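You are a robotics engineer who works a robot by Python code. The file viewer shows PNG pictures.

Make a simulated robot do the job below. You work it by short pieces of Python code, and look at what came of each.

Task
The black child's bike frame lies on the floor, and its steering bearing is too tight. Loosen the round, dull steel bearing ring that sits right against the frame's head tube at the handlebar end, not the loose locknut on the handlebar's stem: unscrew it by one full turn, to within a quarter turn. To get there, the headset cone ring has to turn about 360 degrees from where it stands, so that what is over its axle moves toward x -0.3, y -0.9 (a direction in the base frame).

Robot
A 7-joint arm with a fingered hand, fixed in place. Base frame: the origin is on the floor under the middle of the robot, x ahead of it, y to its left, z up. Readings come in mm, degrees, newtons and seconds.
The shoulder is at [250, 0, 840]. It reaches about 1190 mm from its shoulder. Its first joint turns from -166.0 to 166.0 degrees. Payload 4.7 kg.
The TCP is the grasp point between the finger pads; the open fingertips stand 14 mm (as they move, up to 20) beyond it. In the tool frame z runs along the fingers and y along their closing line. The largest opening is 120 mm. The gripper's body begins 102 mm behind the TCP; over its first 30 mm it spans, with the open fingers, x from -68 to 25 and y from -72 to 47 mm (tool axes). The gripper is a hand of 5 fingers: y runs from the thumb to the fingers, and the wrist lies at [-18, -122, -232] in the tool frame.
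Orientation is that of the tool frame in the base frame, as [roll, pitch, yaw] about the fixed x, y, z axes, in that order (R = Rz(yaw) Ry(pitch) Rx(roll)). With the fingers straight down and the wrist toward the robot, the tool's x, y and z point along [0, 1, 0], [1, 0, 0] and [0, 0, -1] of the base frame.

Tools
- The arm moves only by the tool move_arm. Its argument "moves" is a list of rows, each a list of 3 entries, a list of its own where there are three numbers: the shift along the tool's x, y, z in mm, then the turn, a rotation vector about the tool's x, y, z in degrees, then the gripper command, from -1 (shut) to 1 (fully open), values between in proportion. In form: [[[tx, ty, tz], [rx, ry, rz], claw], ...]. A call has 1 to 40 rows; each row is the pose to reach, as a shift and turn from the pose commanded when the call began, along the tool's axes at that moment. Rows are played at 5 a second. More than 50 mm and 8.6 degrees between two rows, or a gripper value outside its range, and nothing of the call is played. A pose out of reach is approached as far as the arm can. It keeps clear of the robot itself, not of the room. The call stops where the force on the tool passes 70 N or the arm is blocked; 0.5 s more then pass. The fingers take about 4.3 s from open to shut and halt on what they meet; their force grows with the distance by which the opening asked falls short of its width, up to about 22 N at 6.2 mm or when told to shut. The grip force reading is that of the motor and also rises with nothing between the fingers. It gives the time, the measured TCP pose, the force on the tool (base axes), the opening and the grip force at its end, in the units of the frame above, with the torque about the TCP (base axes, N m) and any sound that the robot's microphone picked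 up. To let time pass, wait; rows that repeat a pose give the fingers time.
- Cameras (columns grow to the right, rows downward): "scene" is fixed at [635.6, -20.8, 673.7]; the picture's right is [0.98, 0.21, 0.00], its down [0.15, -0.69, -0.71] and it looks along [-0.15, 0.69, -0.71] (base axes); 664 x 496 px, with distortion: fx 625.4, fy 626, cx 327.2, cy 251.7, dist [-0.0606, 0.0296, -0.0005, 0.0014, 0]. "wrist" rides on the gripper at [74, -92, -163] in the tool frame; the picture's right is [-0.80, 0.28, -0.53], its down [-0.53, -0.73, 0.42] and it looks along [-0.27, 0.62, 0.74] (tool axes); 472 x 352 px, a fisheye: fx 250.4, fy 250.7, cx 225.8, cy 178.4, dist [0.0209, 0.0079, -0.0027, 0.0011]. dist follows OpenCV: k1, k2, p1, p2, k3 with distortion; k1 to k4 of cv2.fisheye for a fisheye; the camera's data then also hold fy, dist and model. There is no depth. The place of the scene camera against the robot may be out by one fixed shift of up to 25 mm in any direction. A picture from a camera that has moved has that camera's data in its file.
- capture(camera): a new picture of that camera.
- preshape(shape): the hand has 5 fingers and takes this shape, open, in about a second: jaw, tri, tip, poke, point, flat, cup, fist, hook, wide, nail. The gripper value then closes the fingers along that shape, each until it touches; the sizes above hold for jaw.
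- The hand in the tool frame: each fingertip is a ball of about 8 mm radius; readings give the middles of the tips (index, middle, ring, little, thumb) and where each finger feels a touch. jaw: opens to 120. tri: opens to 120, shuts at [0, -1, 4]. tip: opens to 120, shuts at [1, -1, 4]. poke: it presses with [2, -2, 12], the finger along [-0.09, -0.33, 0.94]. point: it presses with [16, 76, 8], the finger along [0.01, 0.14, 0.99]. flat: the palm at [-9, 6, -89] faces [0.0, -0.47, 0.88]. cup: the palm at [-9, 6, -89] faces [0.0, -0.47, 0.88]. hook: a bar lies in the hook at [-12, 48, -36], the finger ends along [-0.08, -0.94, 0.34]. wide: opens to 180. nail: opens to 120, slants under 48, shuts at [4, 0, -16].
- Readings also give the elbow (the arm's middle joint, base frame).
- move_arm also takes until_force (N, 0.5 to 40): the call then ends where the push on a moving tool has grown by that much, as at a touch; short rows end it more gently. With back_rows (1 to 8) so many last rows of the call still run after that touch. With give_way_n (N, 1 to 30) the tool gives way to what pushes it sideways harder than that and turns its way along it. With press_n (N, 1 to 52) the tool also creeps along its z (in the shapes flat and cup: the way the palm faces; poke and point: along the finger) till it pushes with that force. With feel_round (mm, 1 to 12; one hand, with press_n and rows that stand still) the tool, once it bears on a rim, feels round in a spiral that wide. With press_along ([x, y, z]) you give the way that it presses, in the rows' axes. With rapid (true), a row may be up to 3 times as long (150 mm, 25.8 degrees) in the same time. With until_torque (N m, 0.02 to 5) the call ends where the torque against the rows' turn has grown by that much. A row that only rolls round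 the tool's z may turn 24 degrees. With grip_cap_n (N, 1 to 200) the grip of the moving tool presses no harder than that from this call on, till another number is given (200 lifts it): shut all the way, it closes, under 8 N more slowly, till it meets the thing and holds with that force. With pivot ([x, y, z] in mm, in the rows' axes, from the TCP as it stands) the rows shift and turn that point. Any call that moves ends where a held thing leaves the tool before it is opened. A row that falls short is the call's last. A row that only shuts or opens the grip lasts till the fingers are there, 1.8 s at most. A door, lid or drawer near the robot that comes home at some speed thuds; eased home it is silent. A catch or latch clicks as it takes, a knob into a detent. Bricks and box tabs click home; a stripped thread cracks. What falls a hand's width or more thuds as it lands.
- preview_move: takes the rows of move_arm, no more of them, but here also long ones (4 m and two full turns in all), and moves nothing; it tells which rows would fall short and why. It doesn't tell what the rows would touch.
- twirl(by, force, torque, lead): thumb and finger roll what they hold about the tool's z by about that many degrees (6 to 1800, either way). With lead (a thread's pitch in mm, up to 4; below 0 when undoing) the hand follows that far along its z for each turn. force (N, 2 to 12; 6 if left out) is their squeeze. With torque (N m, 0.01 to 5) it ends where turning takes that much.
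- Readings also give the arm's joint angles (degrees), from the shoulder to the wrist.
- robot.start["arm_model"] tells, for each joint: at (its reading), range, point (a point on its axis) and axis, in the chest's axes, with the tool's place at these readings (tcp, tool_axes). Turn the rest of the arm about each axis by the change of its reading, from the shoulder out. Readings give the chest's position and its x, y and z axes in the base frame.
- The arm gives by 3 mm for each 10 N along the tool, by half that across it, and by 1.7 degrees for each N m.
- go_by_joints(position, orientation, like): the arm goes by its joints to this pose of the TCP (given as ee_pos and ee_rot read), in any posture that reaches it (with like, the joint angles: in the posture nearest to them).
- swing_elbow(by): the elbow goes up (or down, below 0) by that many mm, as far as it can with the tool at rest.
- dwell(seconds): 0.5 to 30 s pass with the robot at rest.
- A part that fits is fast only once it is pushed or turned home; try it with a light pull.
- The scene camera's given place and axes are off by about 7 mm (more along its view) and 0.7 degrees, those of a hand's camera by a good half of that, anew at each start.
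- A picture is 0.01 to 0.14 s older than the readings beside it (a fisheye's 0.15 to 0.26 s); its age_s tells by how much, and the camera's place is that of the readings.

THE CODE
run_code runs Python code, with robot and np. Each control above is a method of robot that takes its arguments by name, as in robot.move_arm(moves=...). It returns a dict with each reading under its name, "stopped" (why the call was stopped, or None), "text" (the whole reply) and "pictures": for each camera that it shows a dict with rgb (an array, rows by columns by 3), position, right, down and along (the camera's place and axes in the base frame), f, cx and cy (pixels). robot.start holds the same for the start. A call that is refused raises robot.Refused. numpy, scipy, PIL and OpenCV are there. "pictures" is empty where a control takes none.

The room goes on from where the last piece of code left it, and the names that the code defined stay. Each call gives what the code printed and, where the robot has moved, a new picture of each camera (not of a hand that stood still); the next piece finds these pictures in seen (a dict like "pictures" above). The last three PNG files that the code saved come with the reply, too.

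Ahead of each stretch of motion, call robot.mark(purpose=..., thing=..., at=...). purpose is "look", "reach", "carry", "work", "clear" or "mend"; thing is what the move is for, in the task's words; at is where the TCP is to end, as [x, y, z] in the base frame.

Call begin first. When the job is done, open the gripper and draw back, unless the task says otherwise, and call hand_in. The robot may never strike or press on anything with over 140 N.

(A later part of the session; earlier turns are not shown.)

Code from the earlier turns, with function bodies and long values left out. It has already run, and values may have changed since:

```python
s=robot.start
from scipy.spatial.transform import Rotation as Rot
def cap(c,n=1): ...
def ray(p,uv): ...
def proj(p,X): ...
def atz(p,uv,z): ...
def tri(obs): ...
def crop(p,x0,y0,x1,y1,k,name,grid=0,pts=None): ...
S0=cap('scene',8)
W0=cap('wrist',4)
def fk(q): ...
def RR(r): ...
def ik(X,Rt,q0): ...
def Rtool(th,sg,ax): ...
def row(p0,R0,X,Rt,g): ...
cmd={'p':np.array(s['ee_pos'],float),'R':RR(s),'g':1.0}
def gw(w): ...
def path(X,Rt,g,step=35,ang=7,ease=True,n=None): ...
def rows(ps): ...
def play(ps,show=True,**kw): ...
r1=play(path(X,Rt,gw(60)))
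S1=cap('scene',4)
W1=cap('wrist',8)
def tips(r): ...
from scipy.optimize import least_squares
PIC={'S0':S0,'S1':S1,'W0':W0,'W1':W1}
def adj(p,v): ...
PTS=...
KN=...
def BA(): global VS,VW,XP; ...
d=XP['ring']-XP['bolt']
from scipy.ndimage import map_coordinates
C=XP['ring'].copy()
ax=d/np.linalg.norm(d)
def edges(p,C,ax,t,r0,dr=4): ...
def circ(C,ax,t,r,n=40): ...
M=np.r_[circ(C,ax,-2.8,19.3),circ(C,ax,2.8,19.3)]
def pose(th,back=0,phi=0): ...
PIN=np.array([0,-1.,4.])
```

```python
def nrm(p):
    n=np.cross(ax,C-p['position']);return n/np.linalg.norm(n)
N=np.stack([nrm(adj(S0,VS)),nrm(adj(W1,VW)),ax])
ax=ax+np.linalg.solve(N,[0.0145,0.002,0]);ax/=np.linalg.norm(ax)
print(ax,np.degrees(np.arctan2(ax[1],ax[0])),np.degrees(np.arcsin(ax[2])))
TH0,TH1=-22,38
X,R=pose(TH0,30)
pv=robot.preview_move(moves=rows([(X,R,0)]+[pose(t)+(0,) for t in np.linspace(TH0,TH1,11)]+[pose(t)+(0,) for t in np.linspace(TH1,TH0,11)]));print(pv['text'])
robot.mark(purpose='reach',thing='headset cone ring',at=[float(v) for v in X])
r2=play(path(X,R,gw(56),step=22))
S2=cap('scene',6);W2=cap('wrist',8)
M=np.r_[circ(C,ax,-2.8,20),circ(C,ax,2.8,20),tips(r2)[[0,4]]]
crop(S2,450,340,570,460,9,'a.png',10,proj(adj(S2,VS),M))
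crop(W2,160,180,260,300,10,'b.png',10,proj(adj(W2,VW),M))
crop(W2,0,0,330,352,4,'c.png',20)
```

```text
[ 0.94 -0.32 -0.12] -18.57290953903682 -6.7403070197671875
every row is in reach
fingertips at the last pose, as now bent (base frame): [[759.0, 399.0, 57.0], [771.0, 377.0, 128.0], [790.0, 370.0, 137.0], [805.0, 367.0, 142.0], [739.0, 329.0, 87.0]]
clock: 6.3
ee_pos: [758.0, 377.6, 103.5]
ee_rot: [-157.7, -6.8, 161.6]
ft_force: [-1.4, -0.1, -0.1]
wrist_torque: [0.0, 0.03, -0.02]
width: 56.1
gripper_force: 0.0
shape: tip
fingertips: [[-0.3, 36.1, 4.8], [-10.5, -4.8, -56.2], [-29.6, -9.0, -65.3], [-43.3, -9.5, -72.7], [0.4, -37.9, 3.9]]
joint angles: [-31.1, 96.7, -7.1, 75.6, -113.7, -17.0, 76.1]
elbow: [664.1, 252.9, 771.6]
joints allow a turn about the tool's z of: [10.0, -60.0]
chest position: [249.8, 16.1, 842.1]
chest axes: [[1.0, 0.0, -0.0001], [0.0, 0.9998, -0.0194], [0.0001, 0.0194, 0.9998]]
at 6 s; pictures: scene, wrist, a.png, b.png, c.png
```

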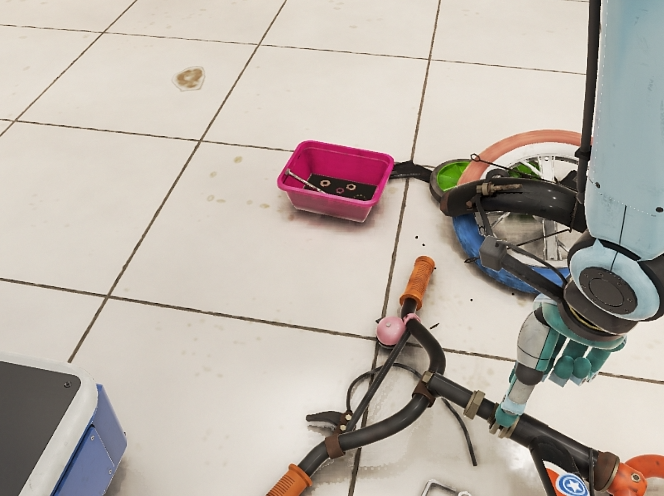

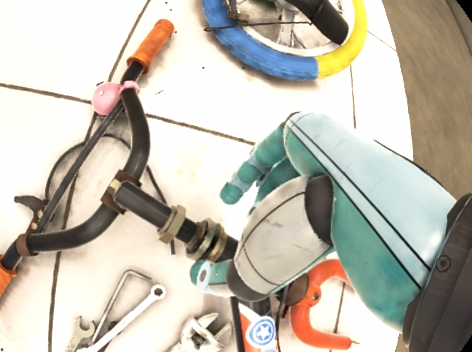

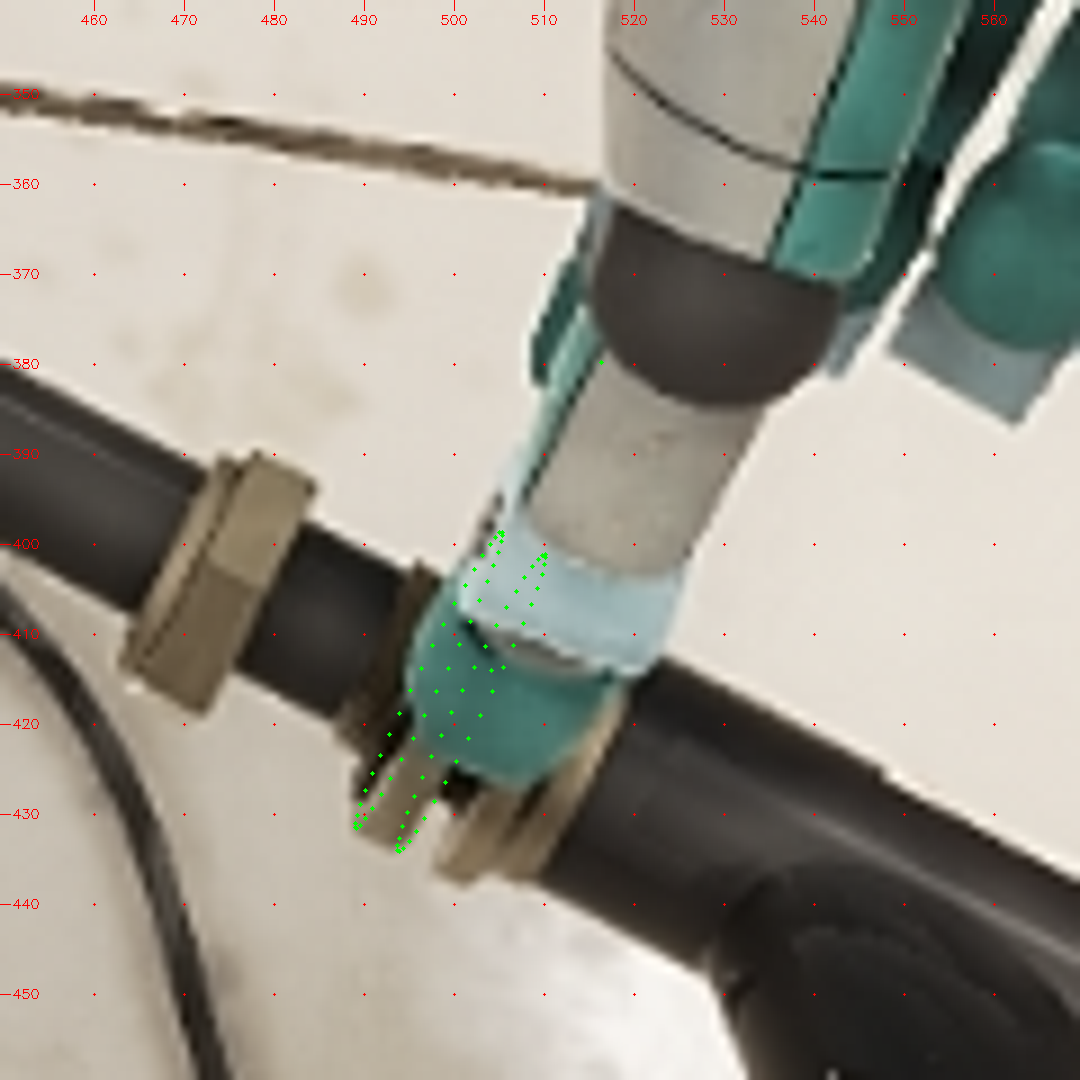

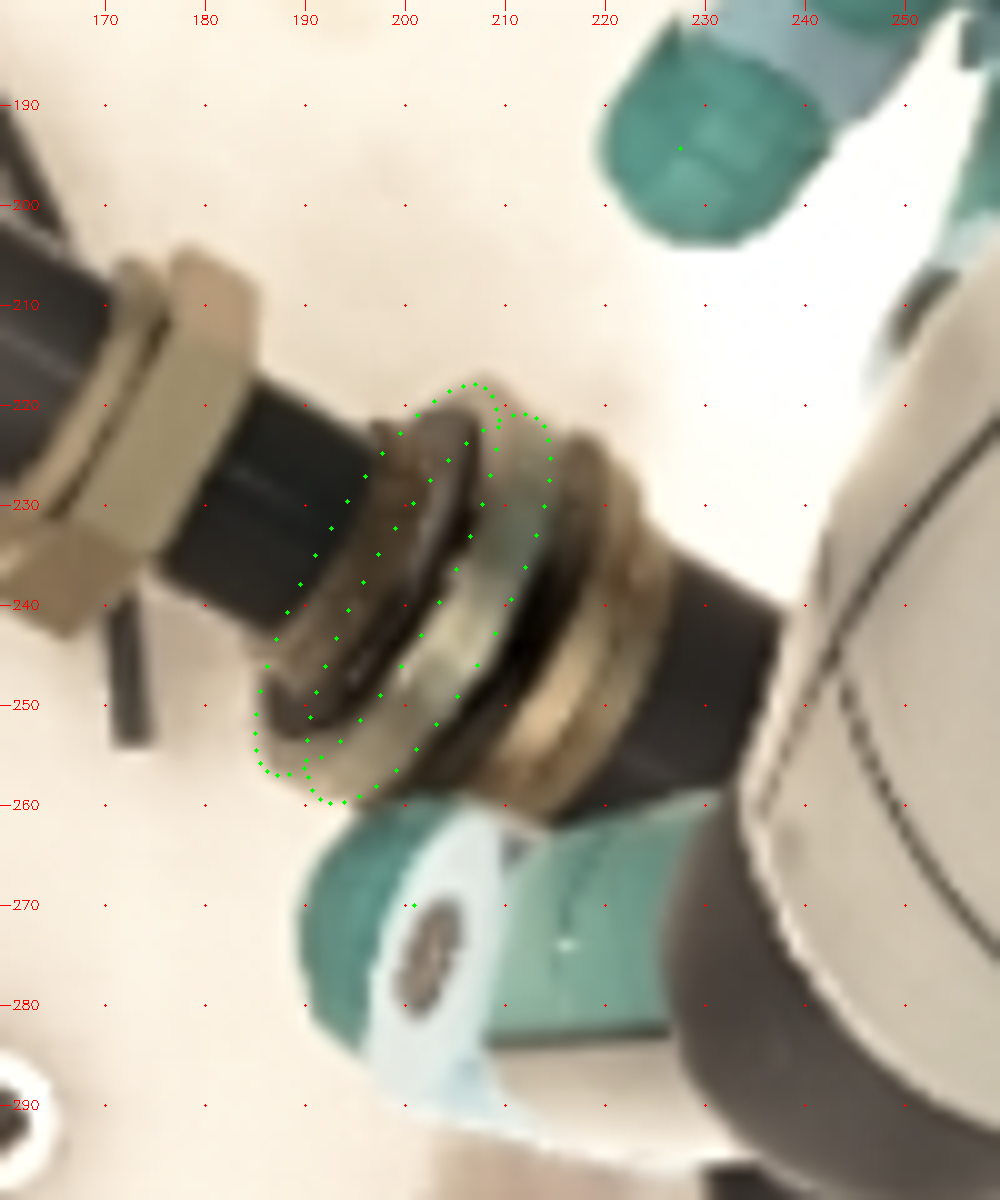

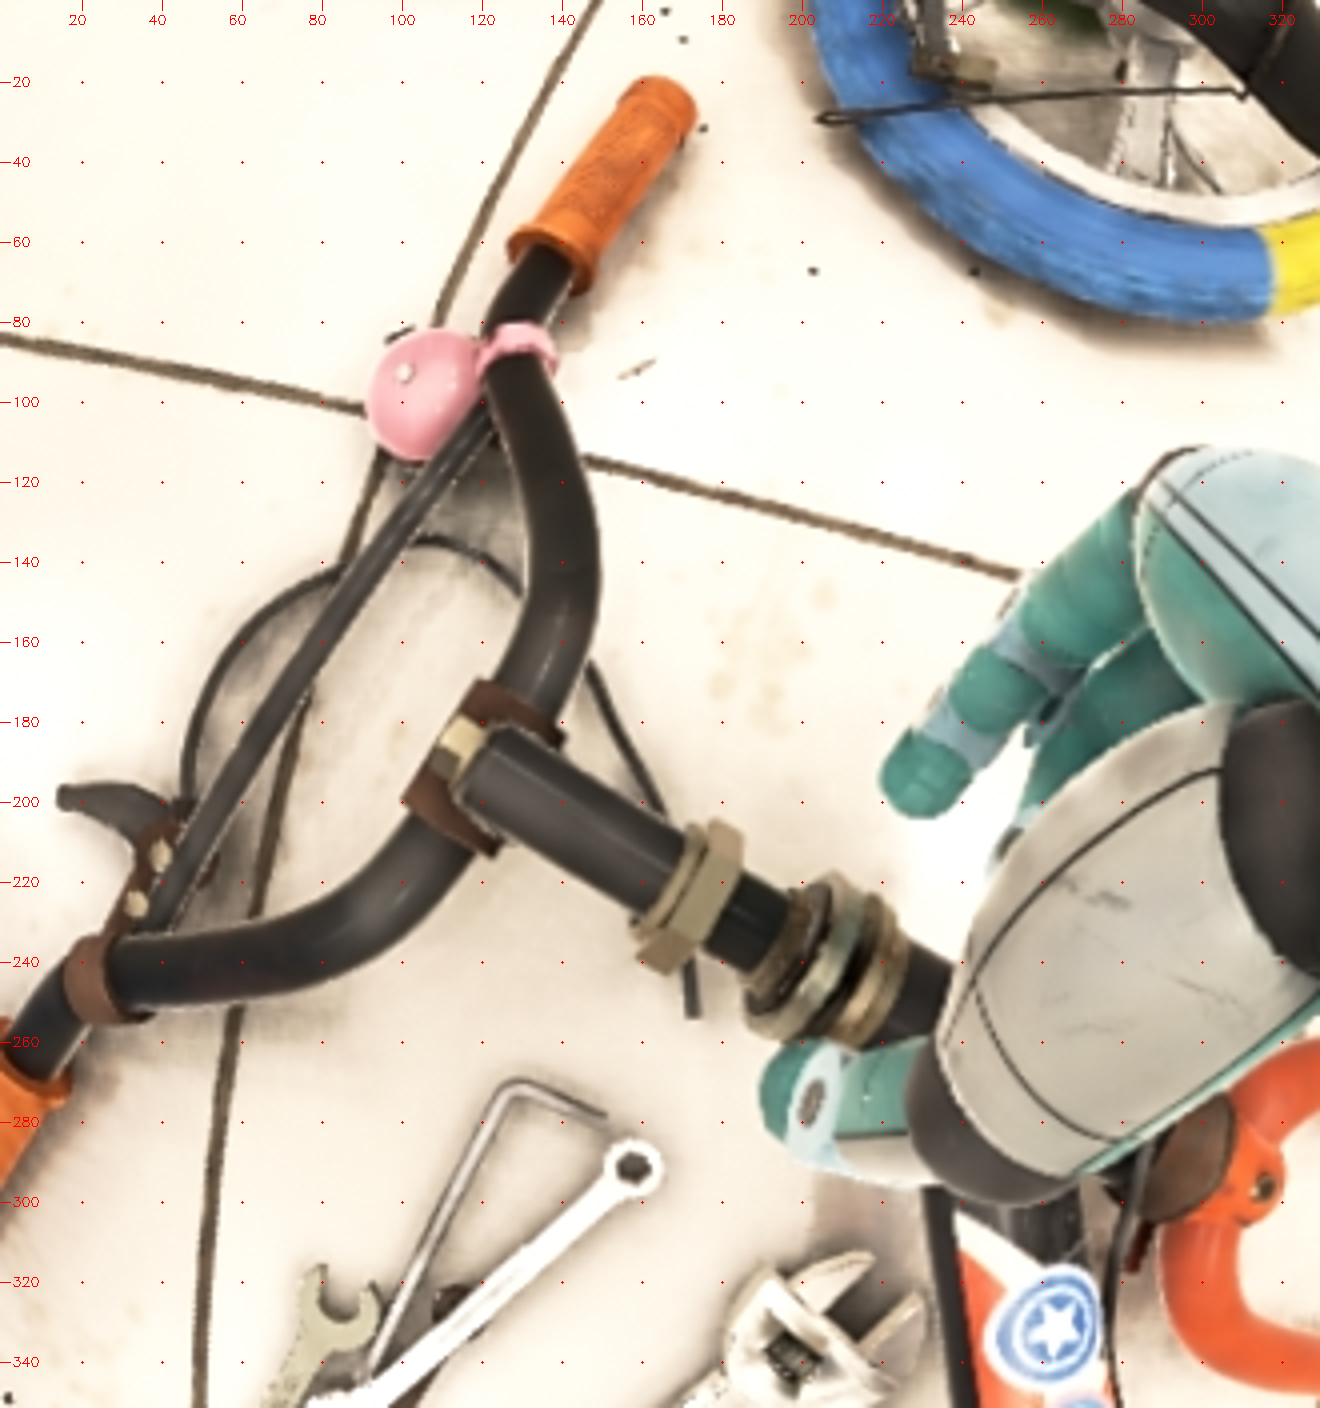

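```python
PIC.update(S2=S2,W2=W2)
for n,uv in {'dot1':(165.8,2.2),'dot2':(170.3,9.3),'dot3':(202.7,67.2),'sliver':(158.7,91.8),'lever':(13.6,198.8),'b1':(40,213.3),'b2':(33.6,225.4),'cable':(172.8,254.2),'allen':(151.3,278.3),'star':(261.8,332.3),'bolt':(113.5,187),'ring':(200,238.8),'nut':(172,224),'loop':(203.4,29.3)}.items(): PTS[n][0]['W2']=uv
KN+=[('S2',tips(r2)[4],(506.3,415.5),1),('W2',tips(r2)[0],(230,194),1)]
BA()
C=XP['ring']-ax*0.8
print(proj(adj(S2,VS),tips(r2)[[0,4]]),(tips(r2)-XP['ring'])@ax)
X,R=pose(TH0)
robot.mark(purpose='reach',thing='headset cone ring',at=[float(v) for v in X])
r3=play(path(X,R,gw(50),step=12))
S3=cap('scene',6);W3=cap('wrist',8)
def show(S,W,r):
    M=np.r_[circ(XP['ring'],ax,-2.8,20),circ(XP['ring'],ax,2.8,20),tips(r)[[0,4]]]
    crop(S,450,360,570,470,9,'a.png',10,proj(adj(S,VS),M))
    crop(W,165,170,275,300,9,'b.png',10,proj(adj(W,VW),M))
show(S3,W3,r3);print(X,(tips(r3)-XP['ring'])@RR(r3))
```

```text
dot1 [631.71 711.2    1.23] [ 0.07  0.02  0.46  0.09 -0.46 -0.14]
dot2 [644.18 696.01   1.3 ] [ 0.11  0.02  0.37  0.01 -0.43 -0.06]
dot3 [721.81 595.62   1.29] [ 0.13  0.02  0.34  0.16 -0.42 -0.19]
sliver [673.38 536.78   1.6 ] [-0.1   0.3   0.4   0.02 -0.07 -0.1  -0.24 -0.19]
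tub [544.05 728.41   2.45] [-0.33 -0.14  1.04  0.26 -0.03  0.31]
lever [532.74 358.29  11.62] [-0.22  0.16  0.2  -0.24  0.02 -0.59 -0.26  0.04]
b1 [585.03 352.73  39.16] [ 0.33  0.3   0.05 -0.42 -0.38  0.05]
b2 [580.93 338.58  39.65] [ 0.02  0.06  0.16 -0.49 -0.16  0.3 ]
cable [735.7  339.86   3.15] [ 0.15  0.01 -0.07  0.31 -0.1  -0.26]
allen [715.56 305.92   1.28] [ 0.17 -0.25  0.15 -0.16 -0.31  0.37]
star [817.13 286.48  95.58] [-0.56  0.13  0.11  0.38  0.46 -0.26]
bolt [666.68 392.58  87.09] [-0.02 -0.03 -0.07 -0.02  0.06  0.04]
ring [749.85 364.73  74.41] [ 0.36 -0.02 -0.33  0.04 -0.07 -0.05]
nut [722.33 373.19  76.48] [ 0.07  0.01 -0.07  0.11 -0.   -0.08]
loop [706.19 643.6   28.36] [ 0.02  0.02  0.33  0.29 -0.05 -0.11 -0.37 -0.2 ]
S0 [ 0.93 -0.78]
S0 [ 0.7  -0.86]
S0 [-0.91 -0.26]
S1 [-0.01  0.25]
W1 [0.51 0.83]
W1 [2.37 0.73]
W0 [0.94 0.57]
W0 [-0.38  1.37]
W0 [ 1.86 -1.73]
S2 [-1.88 -1.22]
W2 [-1.63  0.59]
[ 1.39 -3.93 -4.06  0.45  0.4   0.62] [ 1.04  0.52 -3.71 -0.07  0.72  0.09] ring sd [0.61 0.57 1.5 ]
[[516.55 379.98]
 [504.42 414.28]] [ 0.37 10.69 29.81 43.51 -0.09]
clock: 8.3
ee_pos: [750.8, 366.0, 77.9]
ee_rot: [-157.7, -6.7, 161.6]
ft_force: [-0.7, -0.8, 0.9]
wrist_torque: [0.02, 0.01, 0.02]
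width: 50.0
gripper_force: 0.2
shape: tip
fingertips: [[-0.1, 32.8, 4.8], [-10.5, -4.8, -56.2], [-29.6, -9.0, -65.3], [-43.3, -9.5, -72.7], [0.1, -34.2, 4.4]]
joint angles: [-30.8, 98.8, -6.1, 73.6, -110.3, -16.7, 72.2]
elbow: [664.5, 247.2, 746.5]
joints allow a turn about the tool's z of: [10.0, -60.0]
chest position: [249.8, 16.0, 842.1]
chest axes: [[1.0, 0.0, -0.0001], [0.0, 0.9998, -0.0194], [0.0001, 0.0194, 0.9998]]
[750.24 367.16  77.82] [[ -0.19  32.86   0.97]
 [-10.59  -4.74 -60.03]
 [-29.69  -8.94 -69.13]
 [-43.39  -9.44 -76.53]
 [  0.01 -34.14   0.57]]
at 8 s; pictures: scene, wrist, a.png, b.png
```

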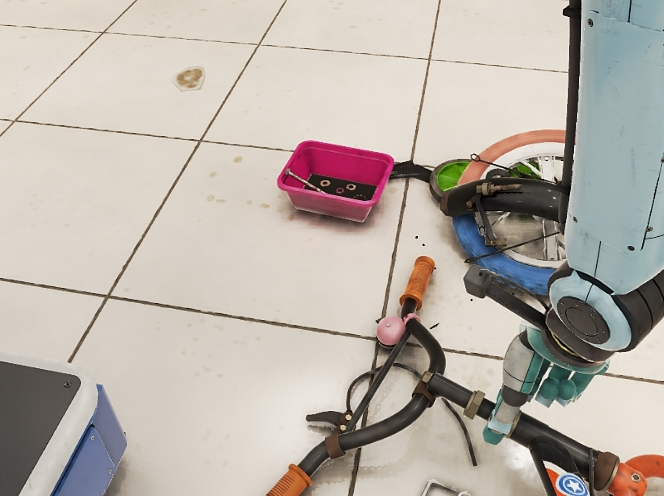

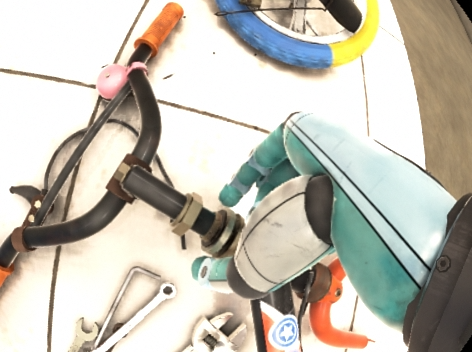

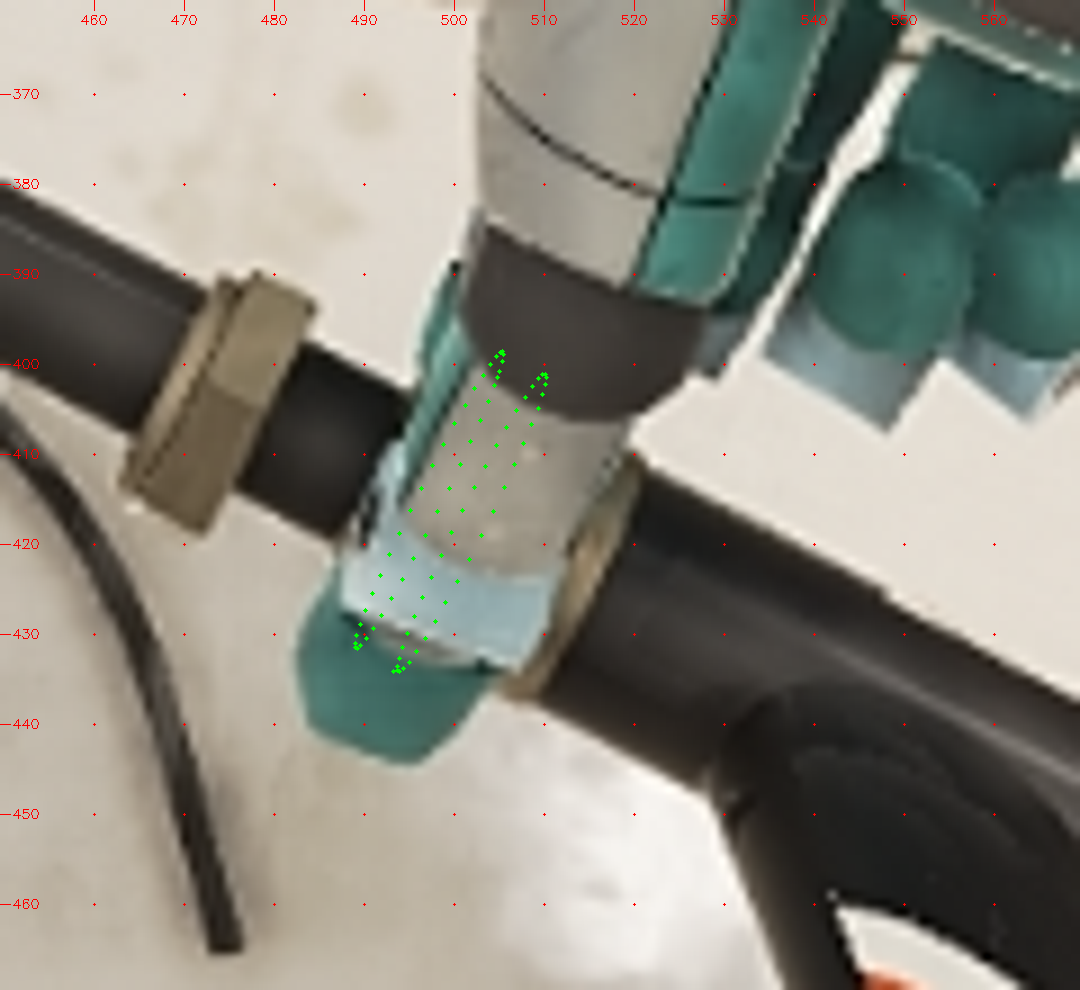

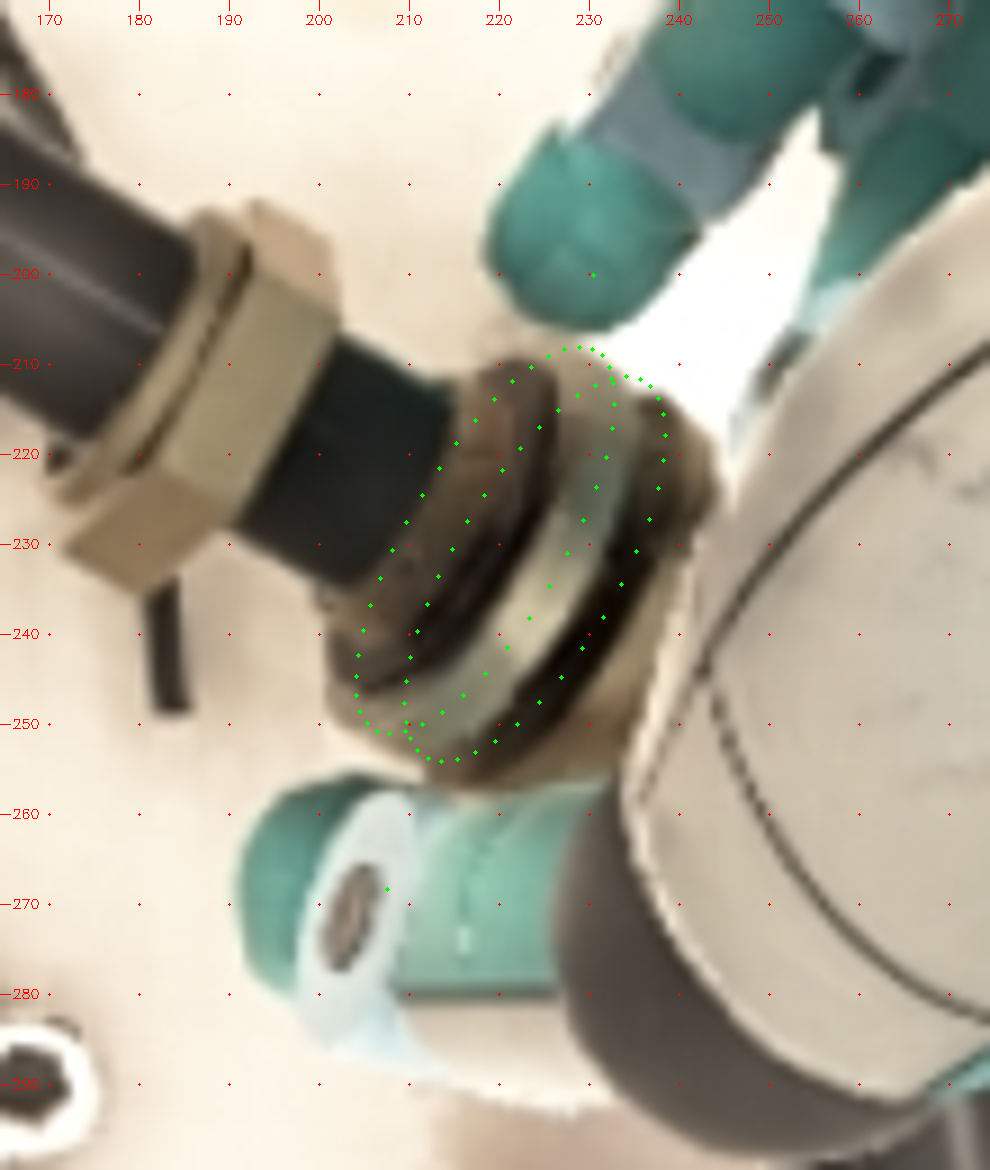

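```python
for r,W in((s,W0),(r1,W1),(r2,W2),(r3,W3)):
    R=RR(r);print(R.T@(W['position']-r['ee_pos']),np.round(R.T@W['right'],4).tolist(),np.round(R.T@W['along'],4).tolist())
print(seen['wrist']['position'],W3['position'])
crop(W3,0,0,330,352,4,'c.png',20,proj(adj(W3,VW),np.array(list(XP.values()))))
```

```text
[  73.76  -92.09 -161.81] [-0.8042, 0.2806, -0.5238] [-0.2642, 0.6208, 0.7382]
[  74.62  -91.42 -163.17] [-0.8033, 0.2808, -0.5253] [-0.2661, 0.6196, 0.7384]
[  72.24  -92.37 -161.8 ] [-0.8034, 0.2776, -0.5268] [-0.2676, 0.622, 0.7358]
[  75.78  -92.18 -161.85] [-0.8032, 0.2788, -0.5266] [-0.2656, 0.6235, 0.7353]
[692.3 360.3 270.2] [692.3 360.3 270.2]
at 8 s; pictures: c.png
```

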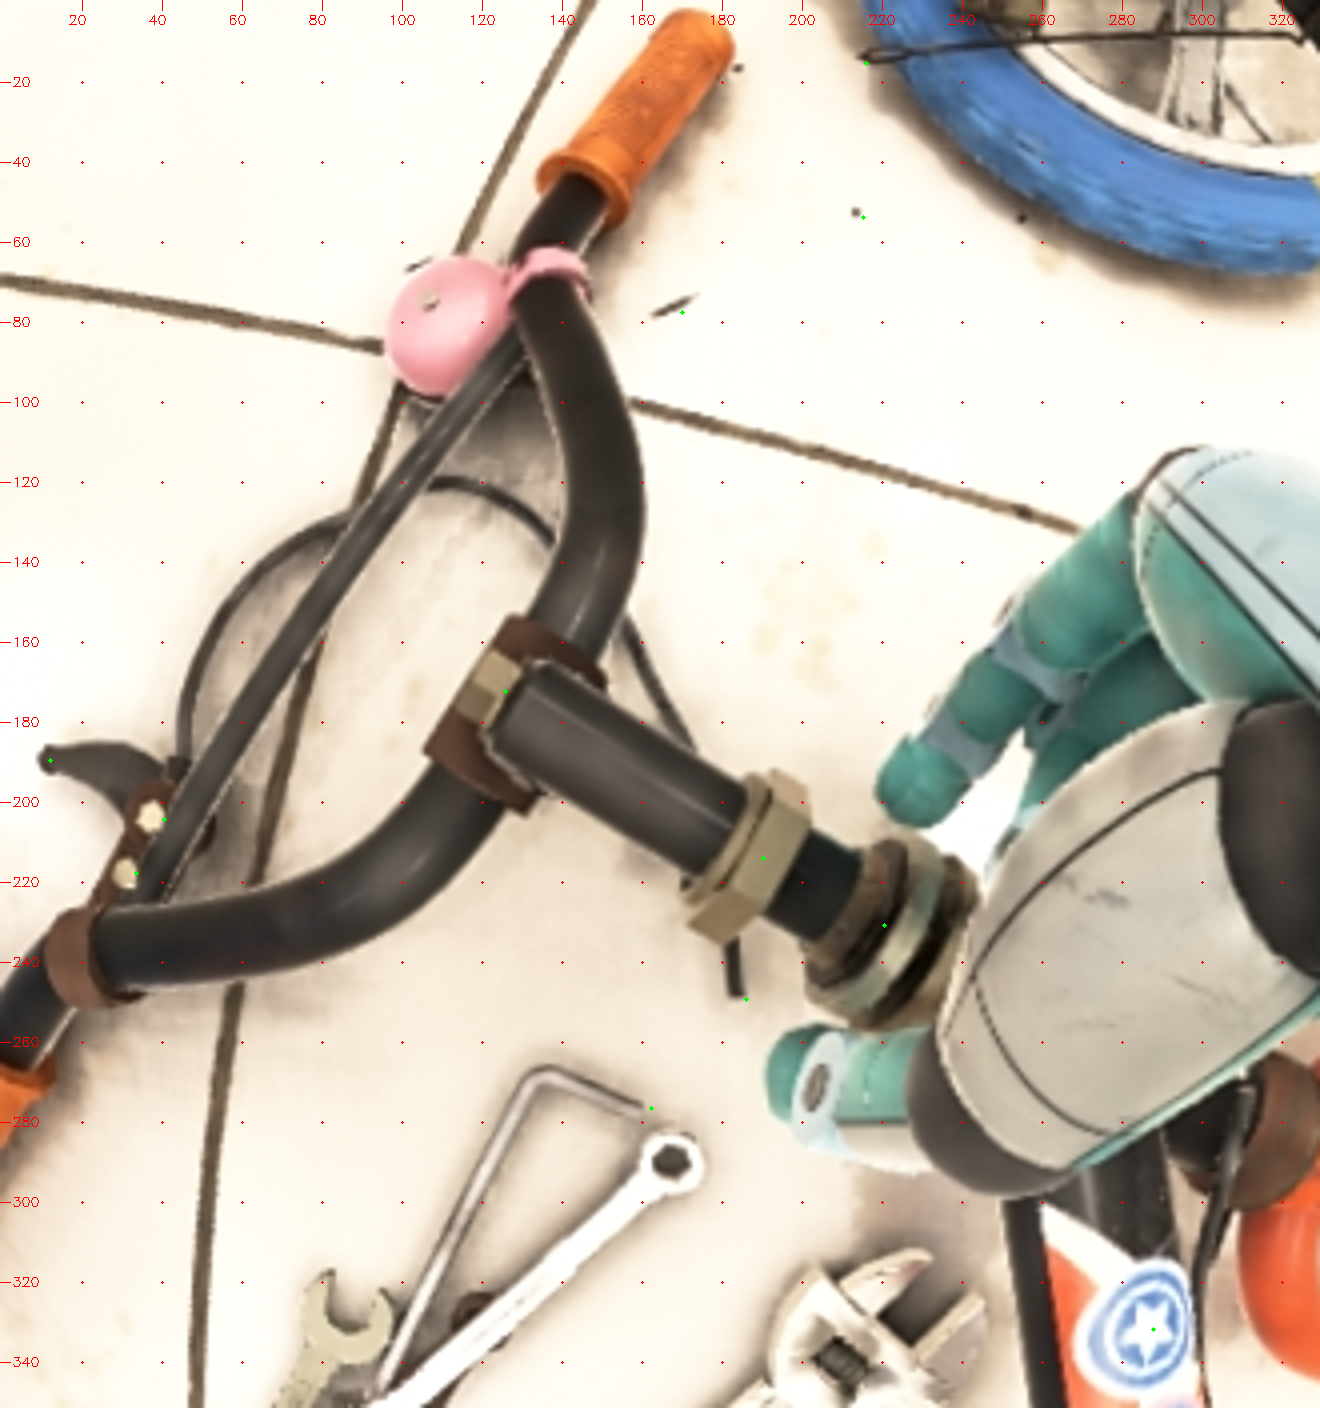

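```python
PIC.update(S3=S3,W3=W3)
for n,uv in {'dot3':(213.5,52.5),'sliver':(168.2,75.8),'lever':(9.2,189.5),'b1':(37.3,203.5),'b2':(31,217.8),'cable':(183.7,249),'allen':(160.3,276.3),'star':(285.2,331.5),'bolt':(121.5,170.8),'ring':(217.6,229.6),'nut':(186.7,213.6),'loop':(213.8,13.6)}.items(): PTS[n][0]['W3']=uv
PTS['bell']=({'S0':(387.8,324.5),'W2':(100.7,92.8),'W3':(106.8,74.6)},None)
RD=[s,r1,r2,r3]
def cm(p):
    M=np.stack([p['right'],p['down'],p['along']],1);U,_,Vt=np.linalg.svd(M);return U@Vt
CT=np.array([74.1,-92,-162.6]);CM=Rot.from_matrix([RR(r).T@cm(PIC['W%d'%i]) for i,r in enumerate(RD)]).mean().as_matrix()
def wcam(p,R):
    q=dict(W0);q['position']=p+R@CT;q['right'],q['down'],q['along']=(R@CM).T;return q
KN2=[('S0',4,(312.7,112.5),1),('S0',3,(422,131),1.2),('S0',2,(424.5,138.5),1.2),('S1',4,(523,349.5),1),('S2',4,(506.3,415.5),1),('S3',4,(493.5,433.5),1),
('W1',0,(230.5,194),1),('W1',4,(202,273.5),1.5),('W0',0,(232.8,165),1),('W0',1,(249.5,176),1.2),('W0',4,(190,311),1.5),('W2',0,(229.8,194.3),1),('W2',4,(202.5,272.8),1.5),('W3',0,(228.8,196.5),1),('W3',4,(204,268.5),1.5)]
def BA2():
    global VS,VW,XP,TP
    names=list(PTS);n0=12+6*len(RD)
    x0=np.r_[np.zeros(n0),np.concatenate([tri([(PIC[k],uv) for k,uv in PTS[n][0].items()])[0] for n in names])]
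    def res(x,pr=False):
        global TP
        e=list(x[:3]/14)+list(x[3:6]/0.6)+list(x[6:9]/3.5)+list(x[9:12]/0.4)
        cams={};TP=[];sc=adj(S0,x[:6])
        for i,r in enumerate(RD):
            v=x[12+6*i:18+6*i];p=np.array(r['ee_pos'])+v[:3];R=RR(r)@Rot.from_rotvec(v[3:],degrees=True).as_matrix();TP.append((p,R))
            w=wcam(p,R);W=PIC['W%d'%i]
            e+=list(v[:3]/0.7)+list(v[3:]/0.12)+list((w['position']-W['position'])/0.9)+list(Rot.from_matrix(cm(w).T@cm(W)).as_rotvec(degrees=True)/0.12)
            cams['W%d'%i]=adj(w,x[6:12]);cams['S%d'%i]=sc
        for i,n in enumerate(names):
            X=x[n0+3*i:n0+3+3*i];ee=[]
            for k,uv in PTS[n][0].items(): ee+=list(proj(cams[k],X)-uv)
            e+=[v/0.35 for v in ee]
            if PTS[n][1] is not None:e.append((X[2]-PTS[n][1])/1.5)
            if pr:print(n,X,np.array(ee))
        for k,j,uv,sd in KN2:
            i=int(k[1:]);X=TP[i][0]+TP[i][1]@np.array(RD[i]['fingertips'][j])
            d=proj(cams[k],X)-uv;e+=list(d/sd)
            if pr:print(k,j,d)
        return np.array(e)
    o=least_squares(res,x0,loss='soft_l1',f_scale=2);res(o.x,True)
    VS,VW=o.x[:6],o.x[6:12];XP={n:o.x[n0+3*i:n0+3+3*i] for i,n in enumerate(names)}
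    print(VS,VW,o.x[12:n0].reshape(-1,6))
BA2()
print('ring in tool',TP[3][1].T@(XP['ring']-TP[3][0]),'true tcp',TP[3][0],'cmd',cmd['p'])
```

```text
dot1 [631.24 709.75   1.32] [ 0.05  0.06 -0.02 -0.   -0.03 -0.08]
dot2 [643.68 694.51   1.47] [ 0.09  0.05 -0.08 -0.09 -0.02 -0.  ]
dot3 [721.06 594.32   1.46] [ 0.08  0.03  0.09  0.05  0.01 -0.07 -0.16 -0.01]
sliver [672.78 536.29   1.68] [-0.06  0.1   0.2  -0.17  0.03 -0.12  0.19 -0.21 -0.37  0.28]
tub [543.91 727.52   2.46] [-0.19 -0.19  0.6   0.28 -0.02  0.22]
lever [531.98 357.96  12.4 ] [-0.33  0.03 -0.11  0.15  0.3  -0.22 -0.03  0.07  0.34 -0.32]
b1 [584.29 352.63  39.63] [ 0.24  0.1  -0.29 -0.23 -0.32 -0.04  0.27  0.12]
b2 [580.38 338.36  39.92] [ 0.08  0.1  -0.   -0.15  0.12  0.36 -0.19 -0.28]
cable [734.89 339.62   2.76] [ 0.08 -0.   -0.01  0.32  0.03 -0.14 -0.09 -0.09]
allen [714.9  305.67   0.77] [ 0.22 -0.12  0.32 -0.09 -0.09  0.41 -0.36 -0.18]
star [816.69 286.71  94.39] [-0.7   0.19  0.24  0.08  0.06 -0.28  0.3   0.14]
bolt [666.22 392.75  86.77] [ 0.02 -0.14 -0.38 -0.19 -0.   -0.05  0.2   0.26]
ring [749.45 364.9   73.62] [ 0.42 -0.04 -0.31 -0.22 -0.06 -0.08 -0.05  0.19]
nut [721.87 373.12  76.05] [ 0.12  0.04 -0.18  0.06 -0.08  0.11  0.09 -0.18]
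loop [705.51 642.65  27.93] [-0.11  0.08 -0.1   0.05 -0.01  0.02 -0.04 -0.15  0.26  0.04]
bell [611.22 497.78  37.49] [-0.06 -0.09  0.15  0.16 -0.09 -0.07]
S0 4 [ 0.66 -0.37]
S0 3 [ 0.64 -0.63]
S0 2 [-0.95 -0.08]
S1 4 [-0.53 -0.58]
S2 4 [-0.65 -0.56]
S3 4 [0.07 0.28]
W1 0 [ 0.04 -0.28]
W1 4 [0.32 1.37]
W0 0 [0.04 0.41]
W0 1 [-1.12  1.24]
W0 4 [ 0.03 -1.  ]
W2 0 [-0.17  1.44]
W2 4 [ 0.62 -1.36]
W3 0 [-0.33  2.  ]
W3 4 [ 0.68 -1.2 ]
[ 2.31 -5.42 -3.7   0.34  0.32  0.76] [ 2.91  0.51 -1.88 -0.24  0.33  0.18] [[ 0.05 -0.58 -0.29  0.01 -0.02 -0.07]
 [-0.74  0.59  0.21  0.08  0.04  0.08]
 [ 0.67 -0.78  0.05 -0.03 -0.02 -0.07]
 [-0.07  0.56 -0.45 -0.1  -0.02  0.06]]
ring in tool [ 0.25 -0.37  4.34] true tcp [750.73 366.56  77.45] cmd [750.24 367.16  77.82]
at 8 s; pictures: none, as the robot has not moved
```

```python
C=XP['ring']-ax*1.0
X,R=pose(TH0)
robot.mark(purpose='reach',thing='headset cone ring',at=[float(v) for v in X])
GC=gw(28)
r4=play([(X,R,gw(42)),(X,R,GC),(X,R,GC)])
S4=cap('scene',6);W4=cap('wrist',8)
def show(S,W):
    crop(S,450,360,570,470,8,'a.png',10)
    crop(W,165,170,275,300,9,'b.png',10)
show(S4,W4);print(RR(r4).T@r4['ft_force'],RR(r4).T@r4['wrist_torque'])
```

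```text
clock: 9.9
ee_pos: [749.8, 367.1, 76.6]
ee_rot: [-157.7, -6.7, 161.5]
ft_force: [0.6, -1.2, -0.2]
mean force: [0.69, -1.01, 0.19]
wrist_torque: [-0.03, -0.02, -0.05]
width: 34.9
gripper_force: 22.3
shape: tip
fingertips: [[2.0, 24.9, 4.0], [-9.4, -3.7, -69.0], [-30.1, -7.7, -76.0], [-42.9, -7.7, -83.0], [-0.2, -26.8, 3.1]]
touch: [[2.2, 20.3, 2.6], -, -, -, [-0.3, -21.0, 4.7]]
joint angles: [-30.9, 99.0, -6.1, 73.4, -110.4, -16.6, 72.5]
elbow: [661.4, 246.3, 749.4]
joints allow a turn about the tool's z of: [10.0, -50.0]
chest position: [249.8, 16.0, 842.1]
chest axes: [[1.0, -0.0001, -0.0001], [0.0001, 0.9998, -0.0194], [0.0001, 0.0194, 0.9998]]
[-0.97 -0.84  0.44] [ 0.02 -0.01  0.06]
at 10 s; pictures: scene, wrist, a.png, b.png
```

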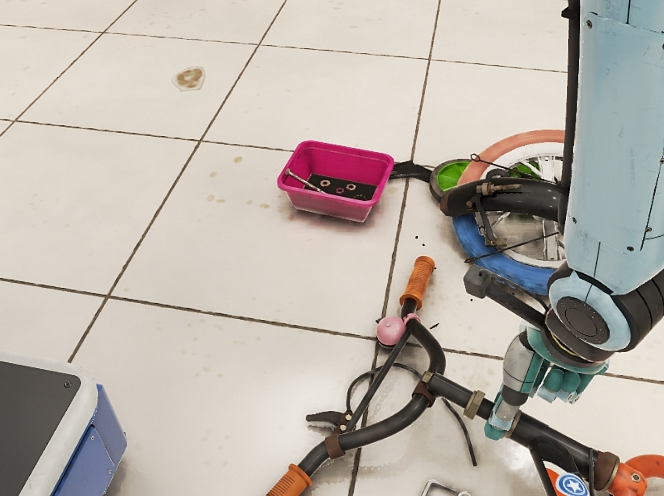

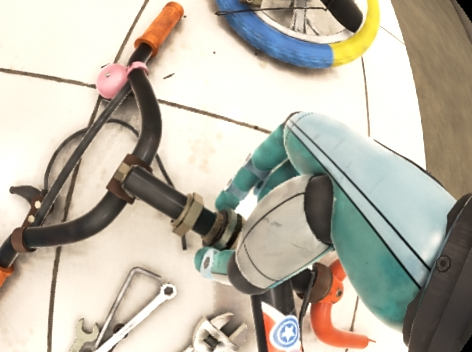

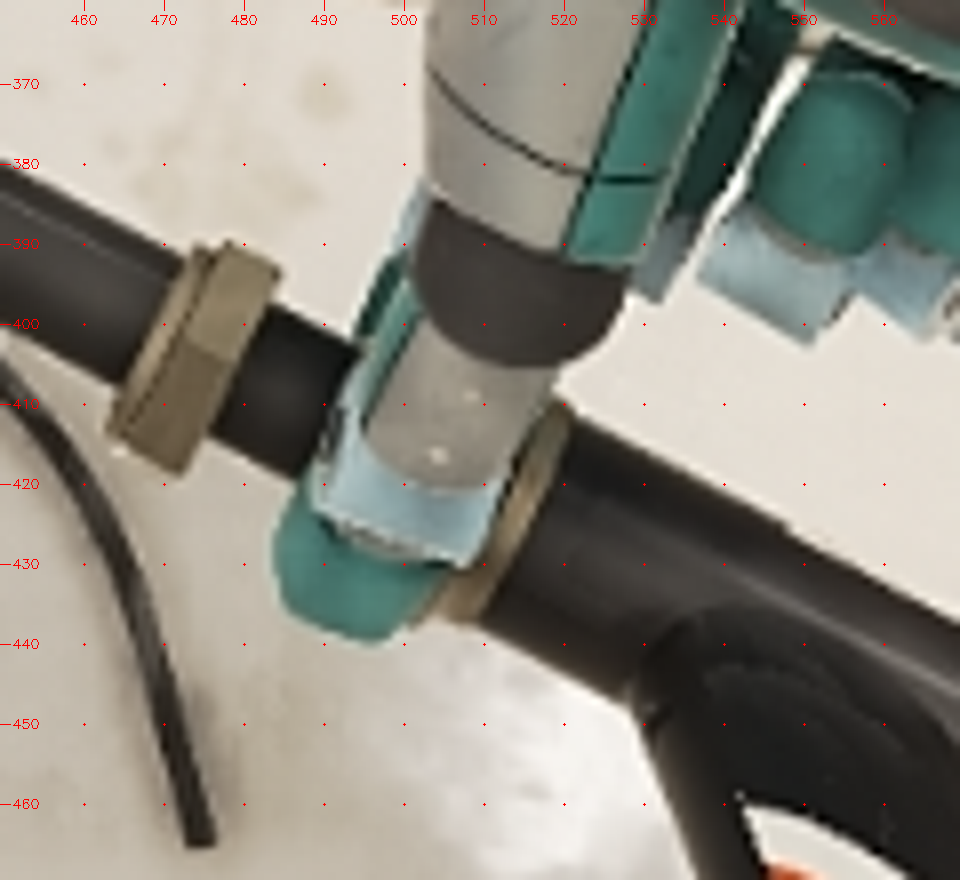

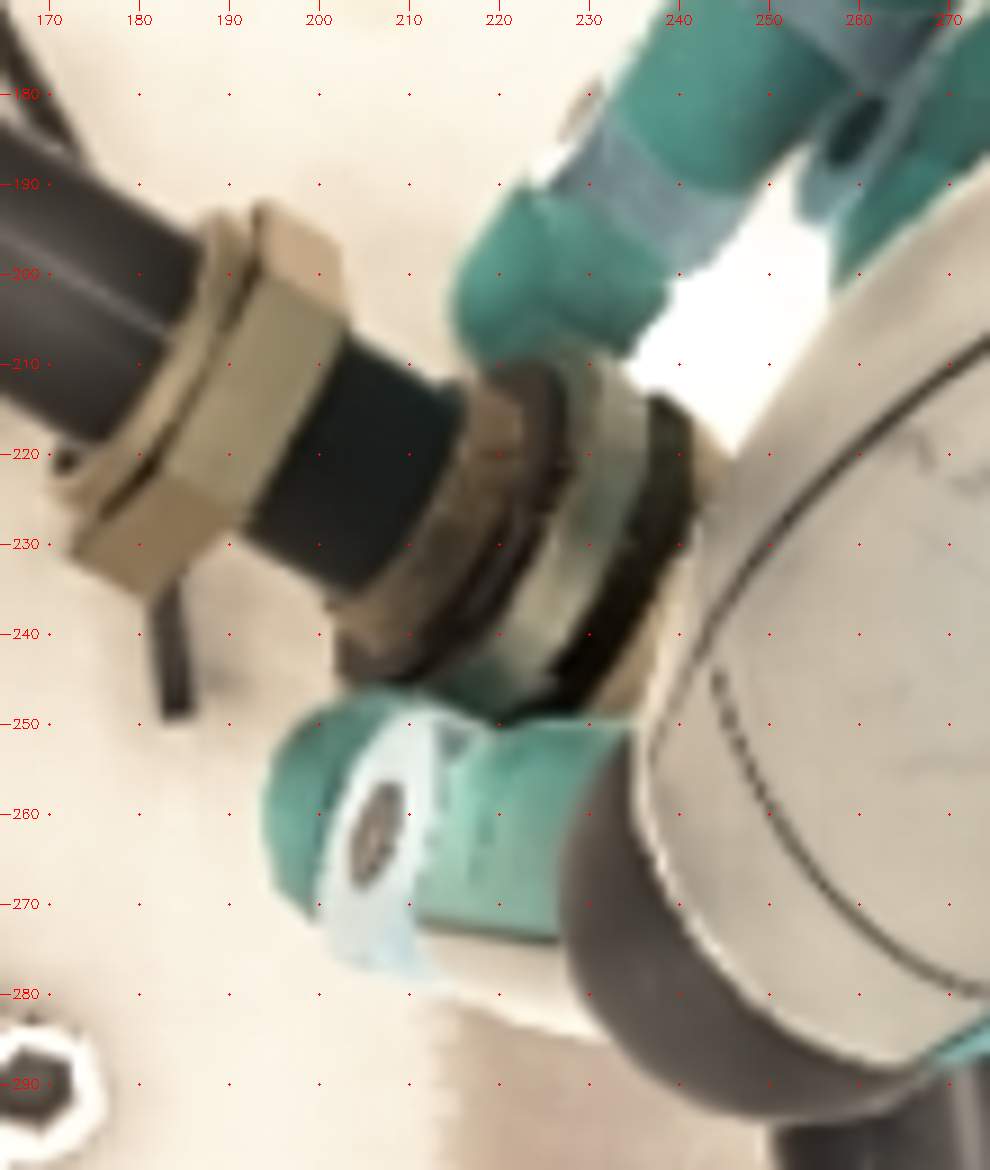

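```python
def arc(a,b,g,step=5,g1=None):
    n=int(np.ceil(abs(b-a)/step*1.2));t=np.arange(1,n+1)/n;t=0.6*t+0.4*t*t*(3-2*t)
    return [pose(a+(b-a)*u)+(g,) for u in t]
def theta(r): return Rot.from_matrix(RR(r)@Rtool(0,-1,ax).T).as_rotvec(degrees=True)@ax
def rep(r,nm=''):
    R=RR(r);print(nm,'t',r['clock'],'stop',r['stopped'],'th %.1f'%theta(r),'w',r['width'],'gf',r['gripper_force'],'F',R.T@r['ft_force'],'T',R.T@r['wrist_torque'],'touch',r.get('touch'),'tips',r['fingertips'][0],r['fingertips'][4],'ring',R.T@(XP['ring']-r['ee_pos']),[ (k,v) for k,v in r.items() if 'sound' in k or 'hear' in k])
robot.mark(purpose='work',thing='headset cone ring',at=[float(v) for v in pose(TH1)[0]])
r5=play(arc(TH0,0,GC,4),until_torque=0.7);rep(r4);rep(r5)
S5=cap('scene',6);W5=cap('wrist',8);show(S5,W5)
```

```text
clock: 11.9
ee_pos: [750.0, 364.5, 77.2]
ee_rot: [179.9, -6.7, 161.4]
ft_force: [1.3, -1.0, -0.7]
wrist_torque: [-0.04, 0.02, -0.08]
width: 34.4
gripper_force: 22.1
shape: tip
fingertips: [[0.7, 24.8, 5.3], [-10.0, -1.8, -69.6], [-30.5, -5.1, -78.1], [-44.1, -6.6, -83.6], [-0.4, -26.0, 2.6]]
touch: [[1.4, 20.9, 3.5], -, -, -, [0.0, -19.4, 5.5]]
joint angles: [-24.5, 94.6, 5.9, 74.9, -61.1, -36.2, 17.7]
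elbow: [682.4, 198.2, 737.3]
joints allow a turn about the tool's z of: [170.0, -100.0]
chest position: [249.8, 15.7, 842.0]
chest axes: [[1.0, 0.0, -0.0001], [0.0, 0.9998, -0.0191], [0.0001, 0.0191, 0.9998]]
 t 9.9 stop None th -22.3 w 34.9 gf 22.3 F [-0.97 -0.84  0.44] T [ 0.02 -0.01  0.06] touch [[2.2, 20.3, 2.6], None, None, None, [-0.3, -21.0, 4.7]] tips [2.0, 24.9, 4.0] [-0.2, -26.8, 3.1] ring [-0.71 -0.93  3.53] []
 t 11.9 stop None th 0.1 w 34.4 gf 22.1 F [-1.62 -0.53  0.51] T [0.03 0.01 0.08] touch [[1.4, 20.9, 3.5], None, None, None, [0.0, -19.4, 5.5]] tips [0.7, 24.8, 5.3] [-0.4, -26.0, 2.6] ring [0.23 0.19 3.63] []
at 12 s; pictures: scene, wrist, a.png, b.png
```

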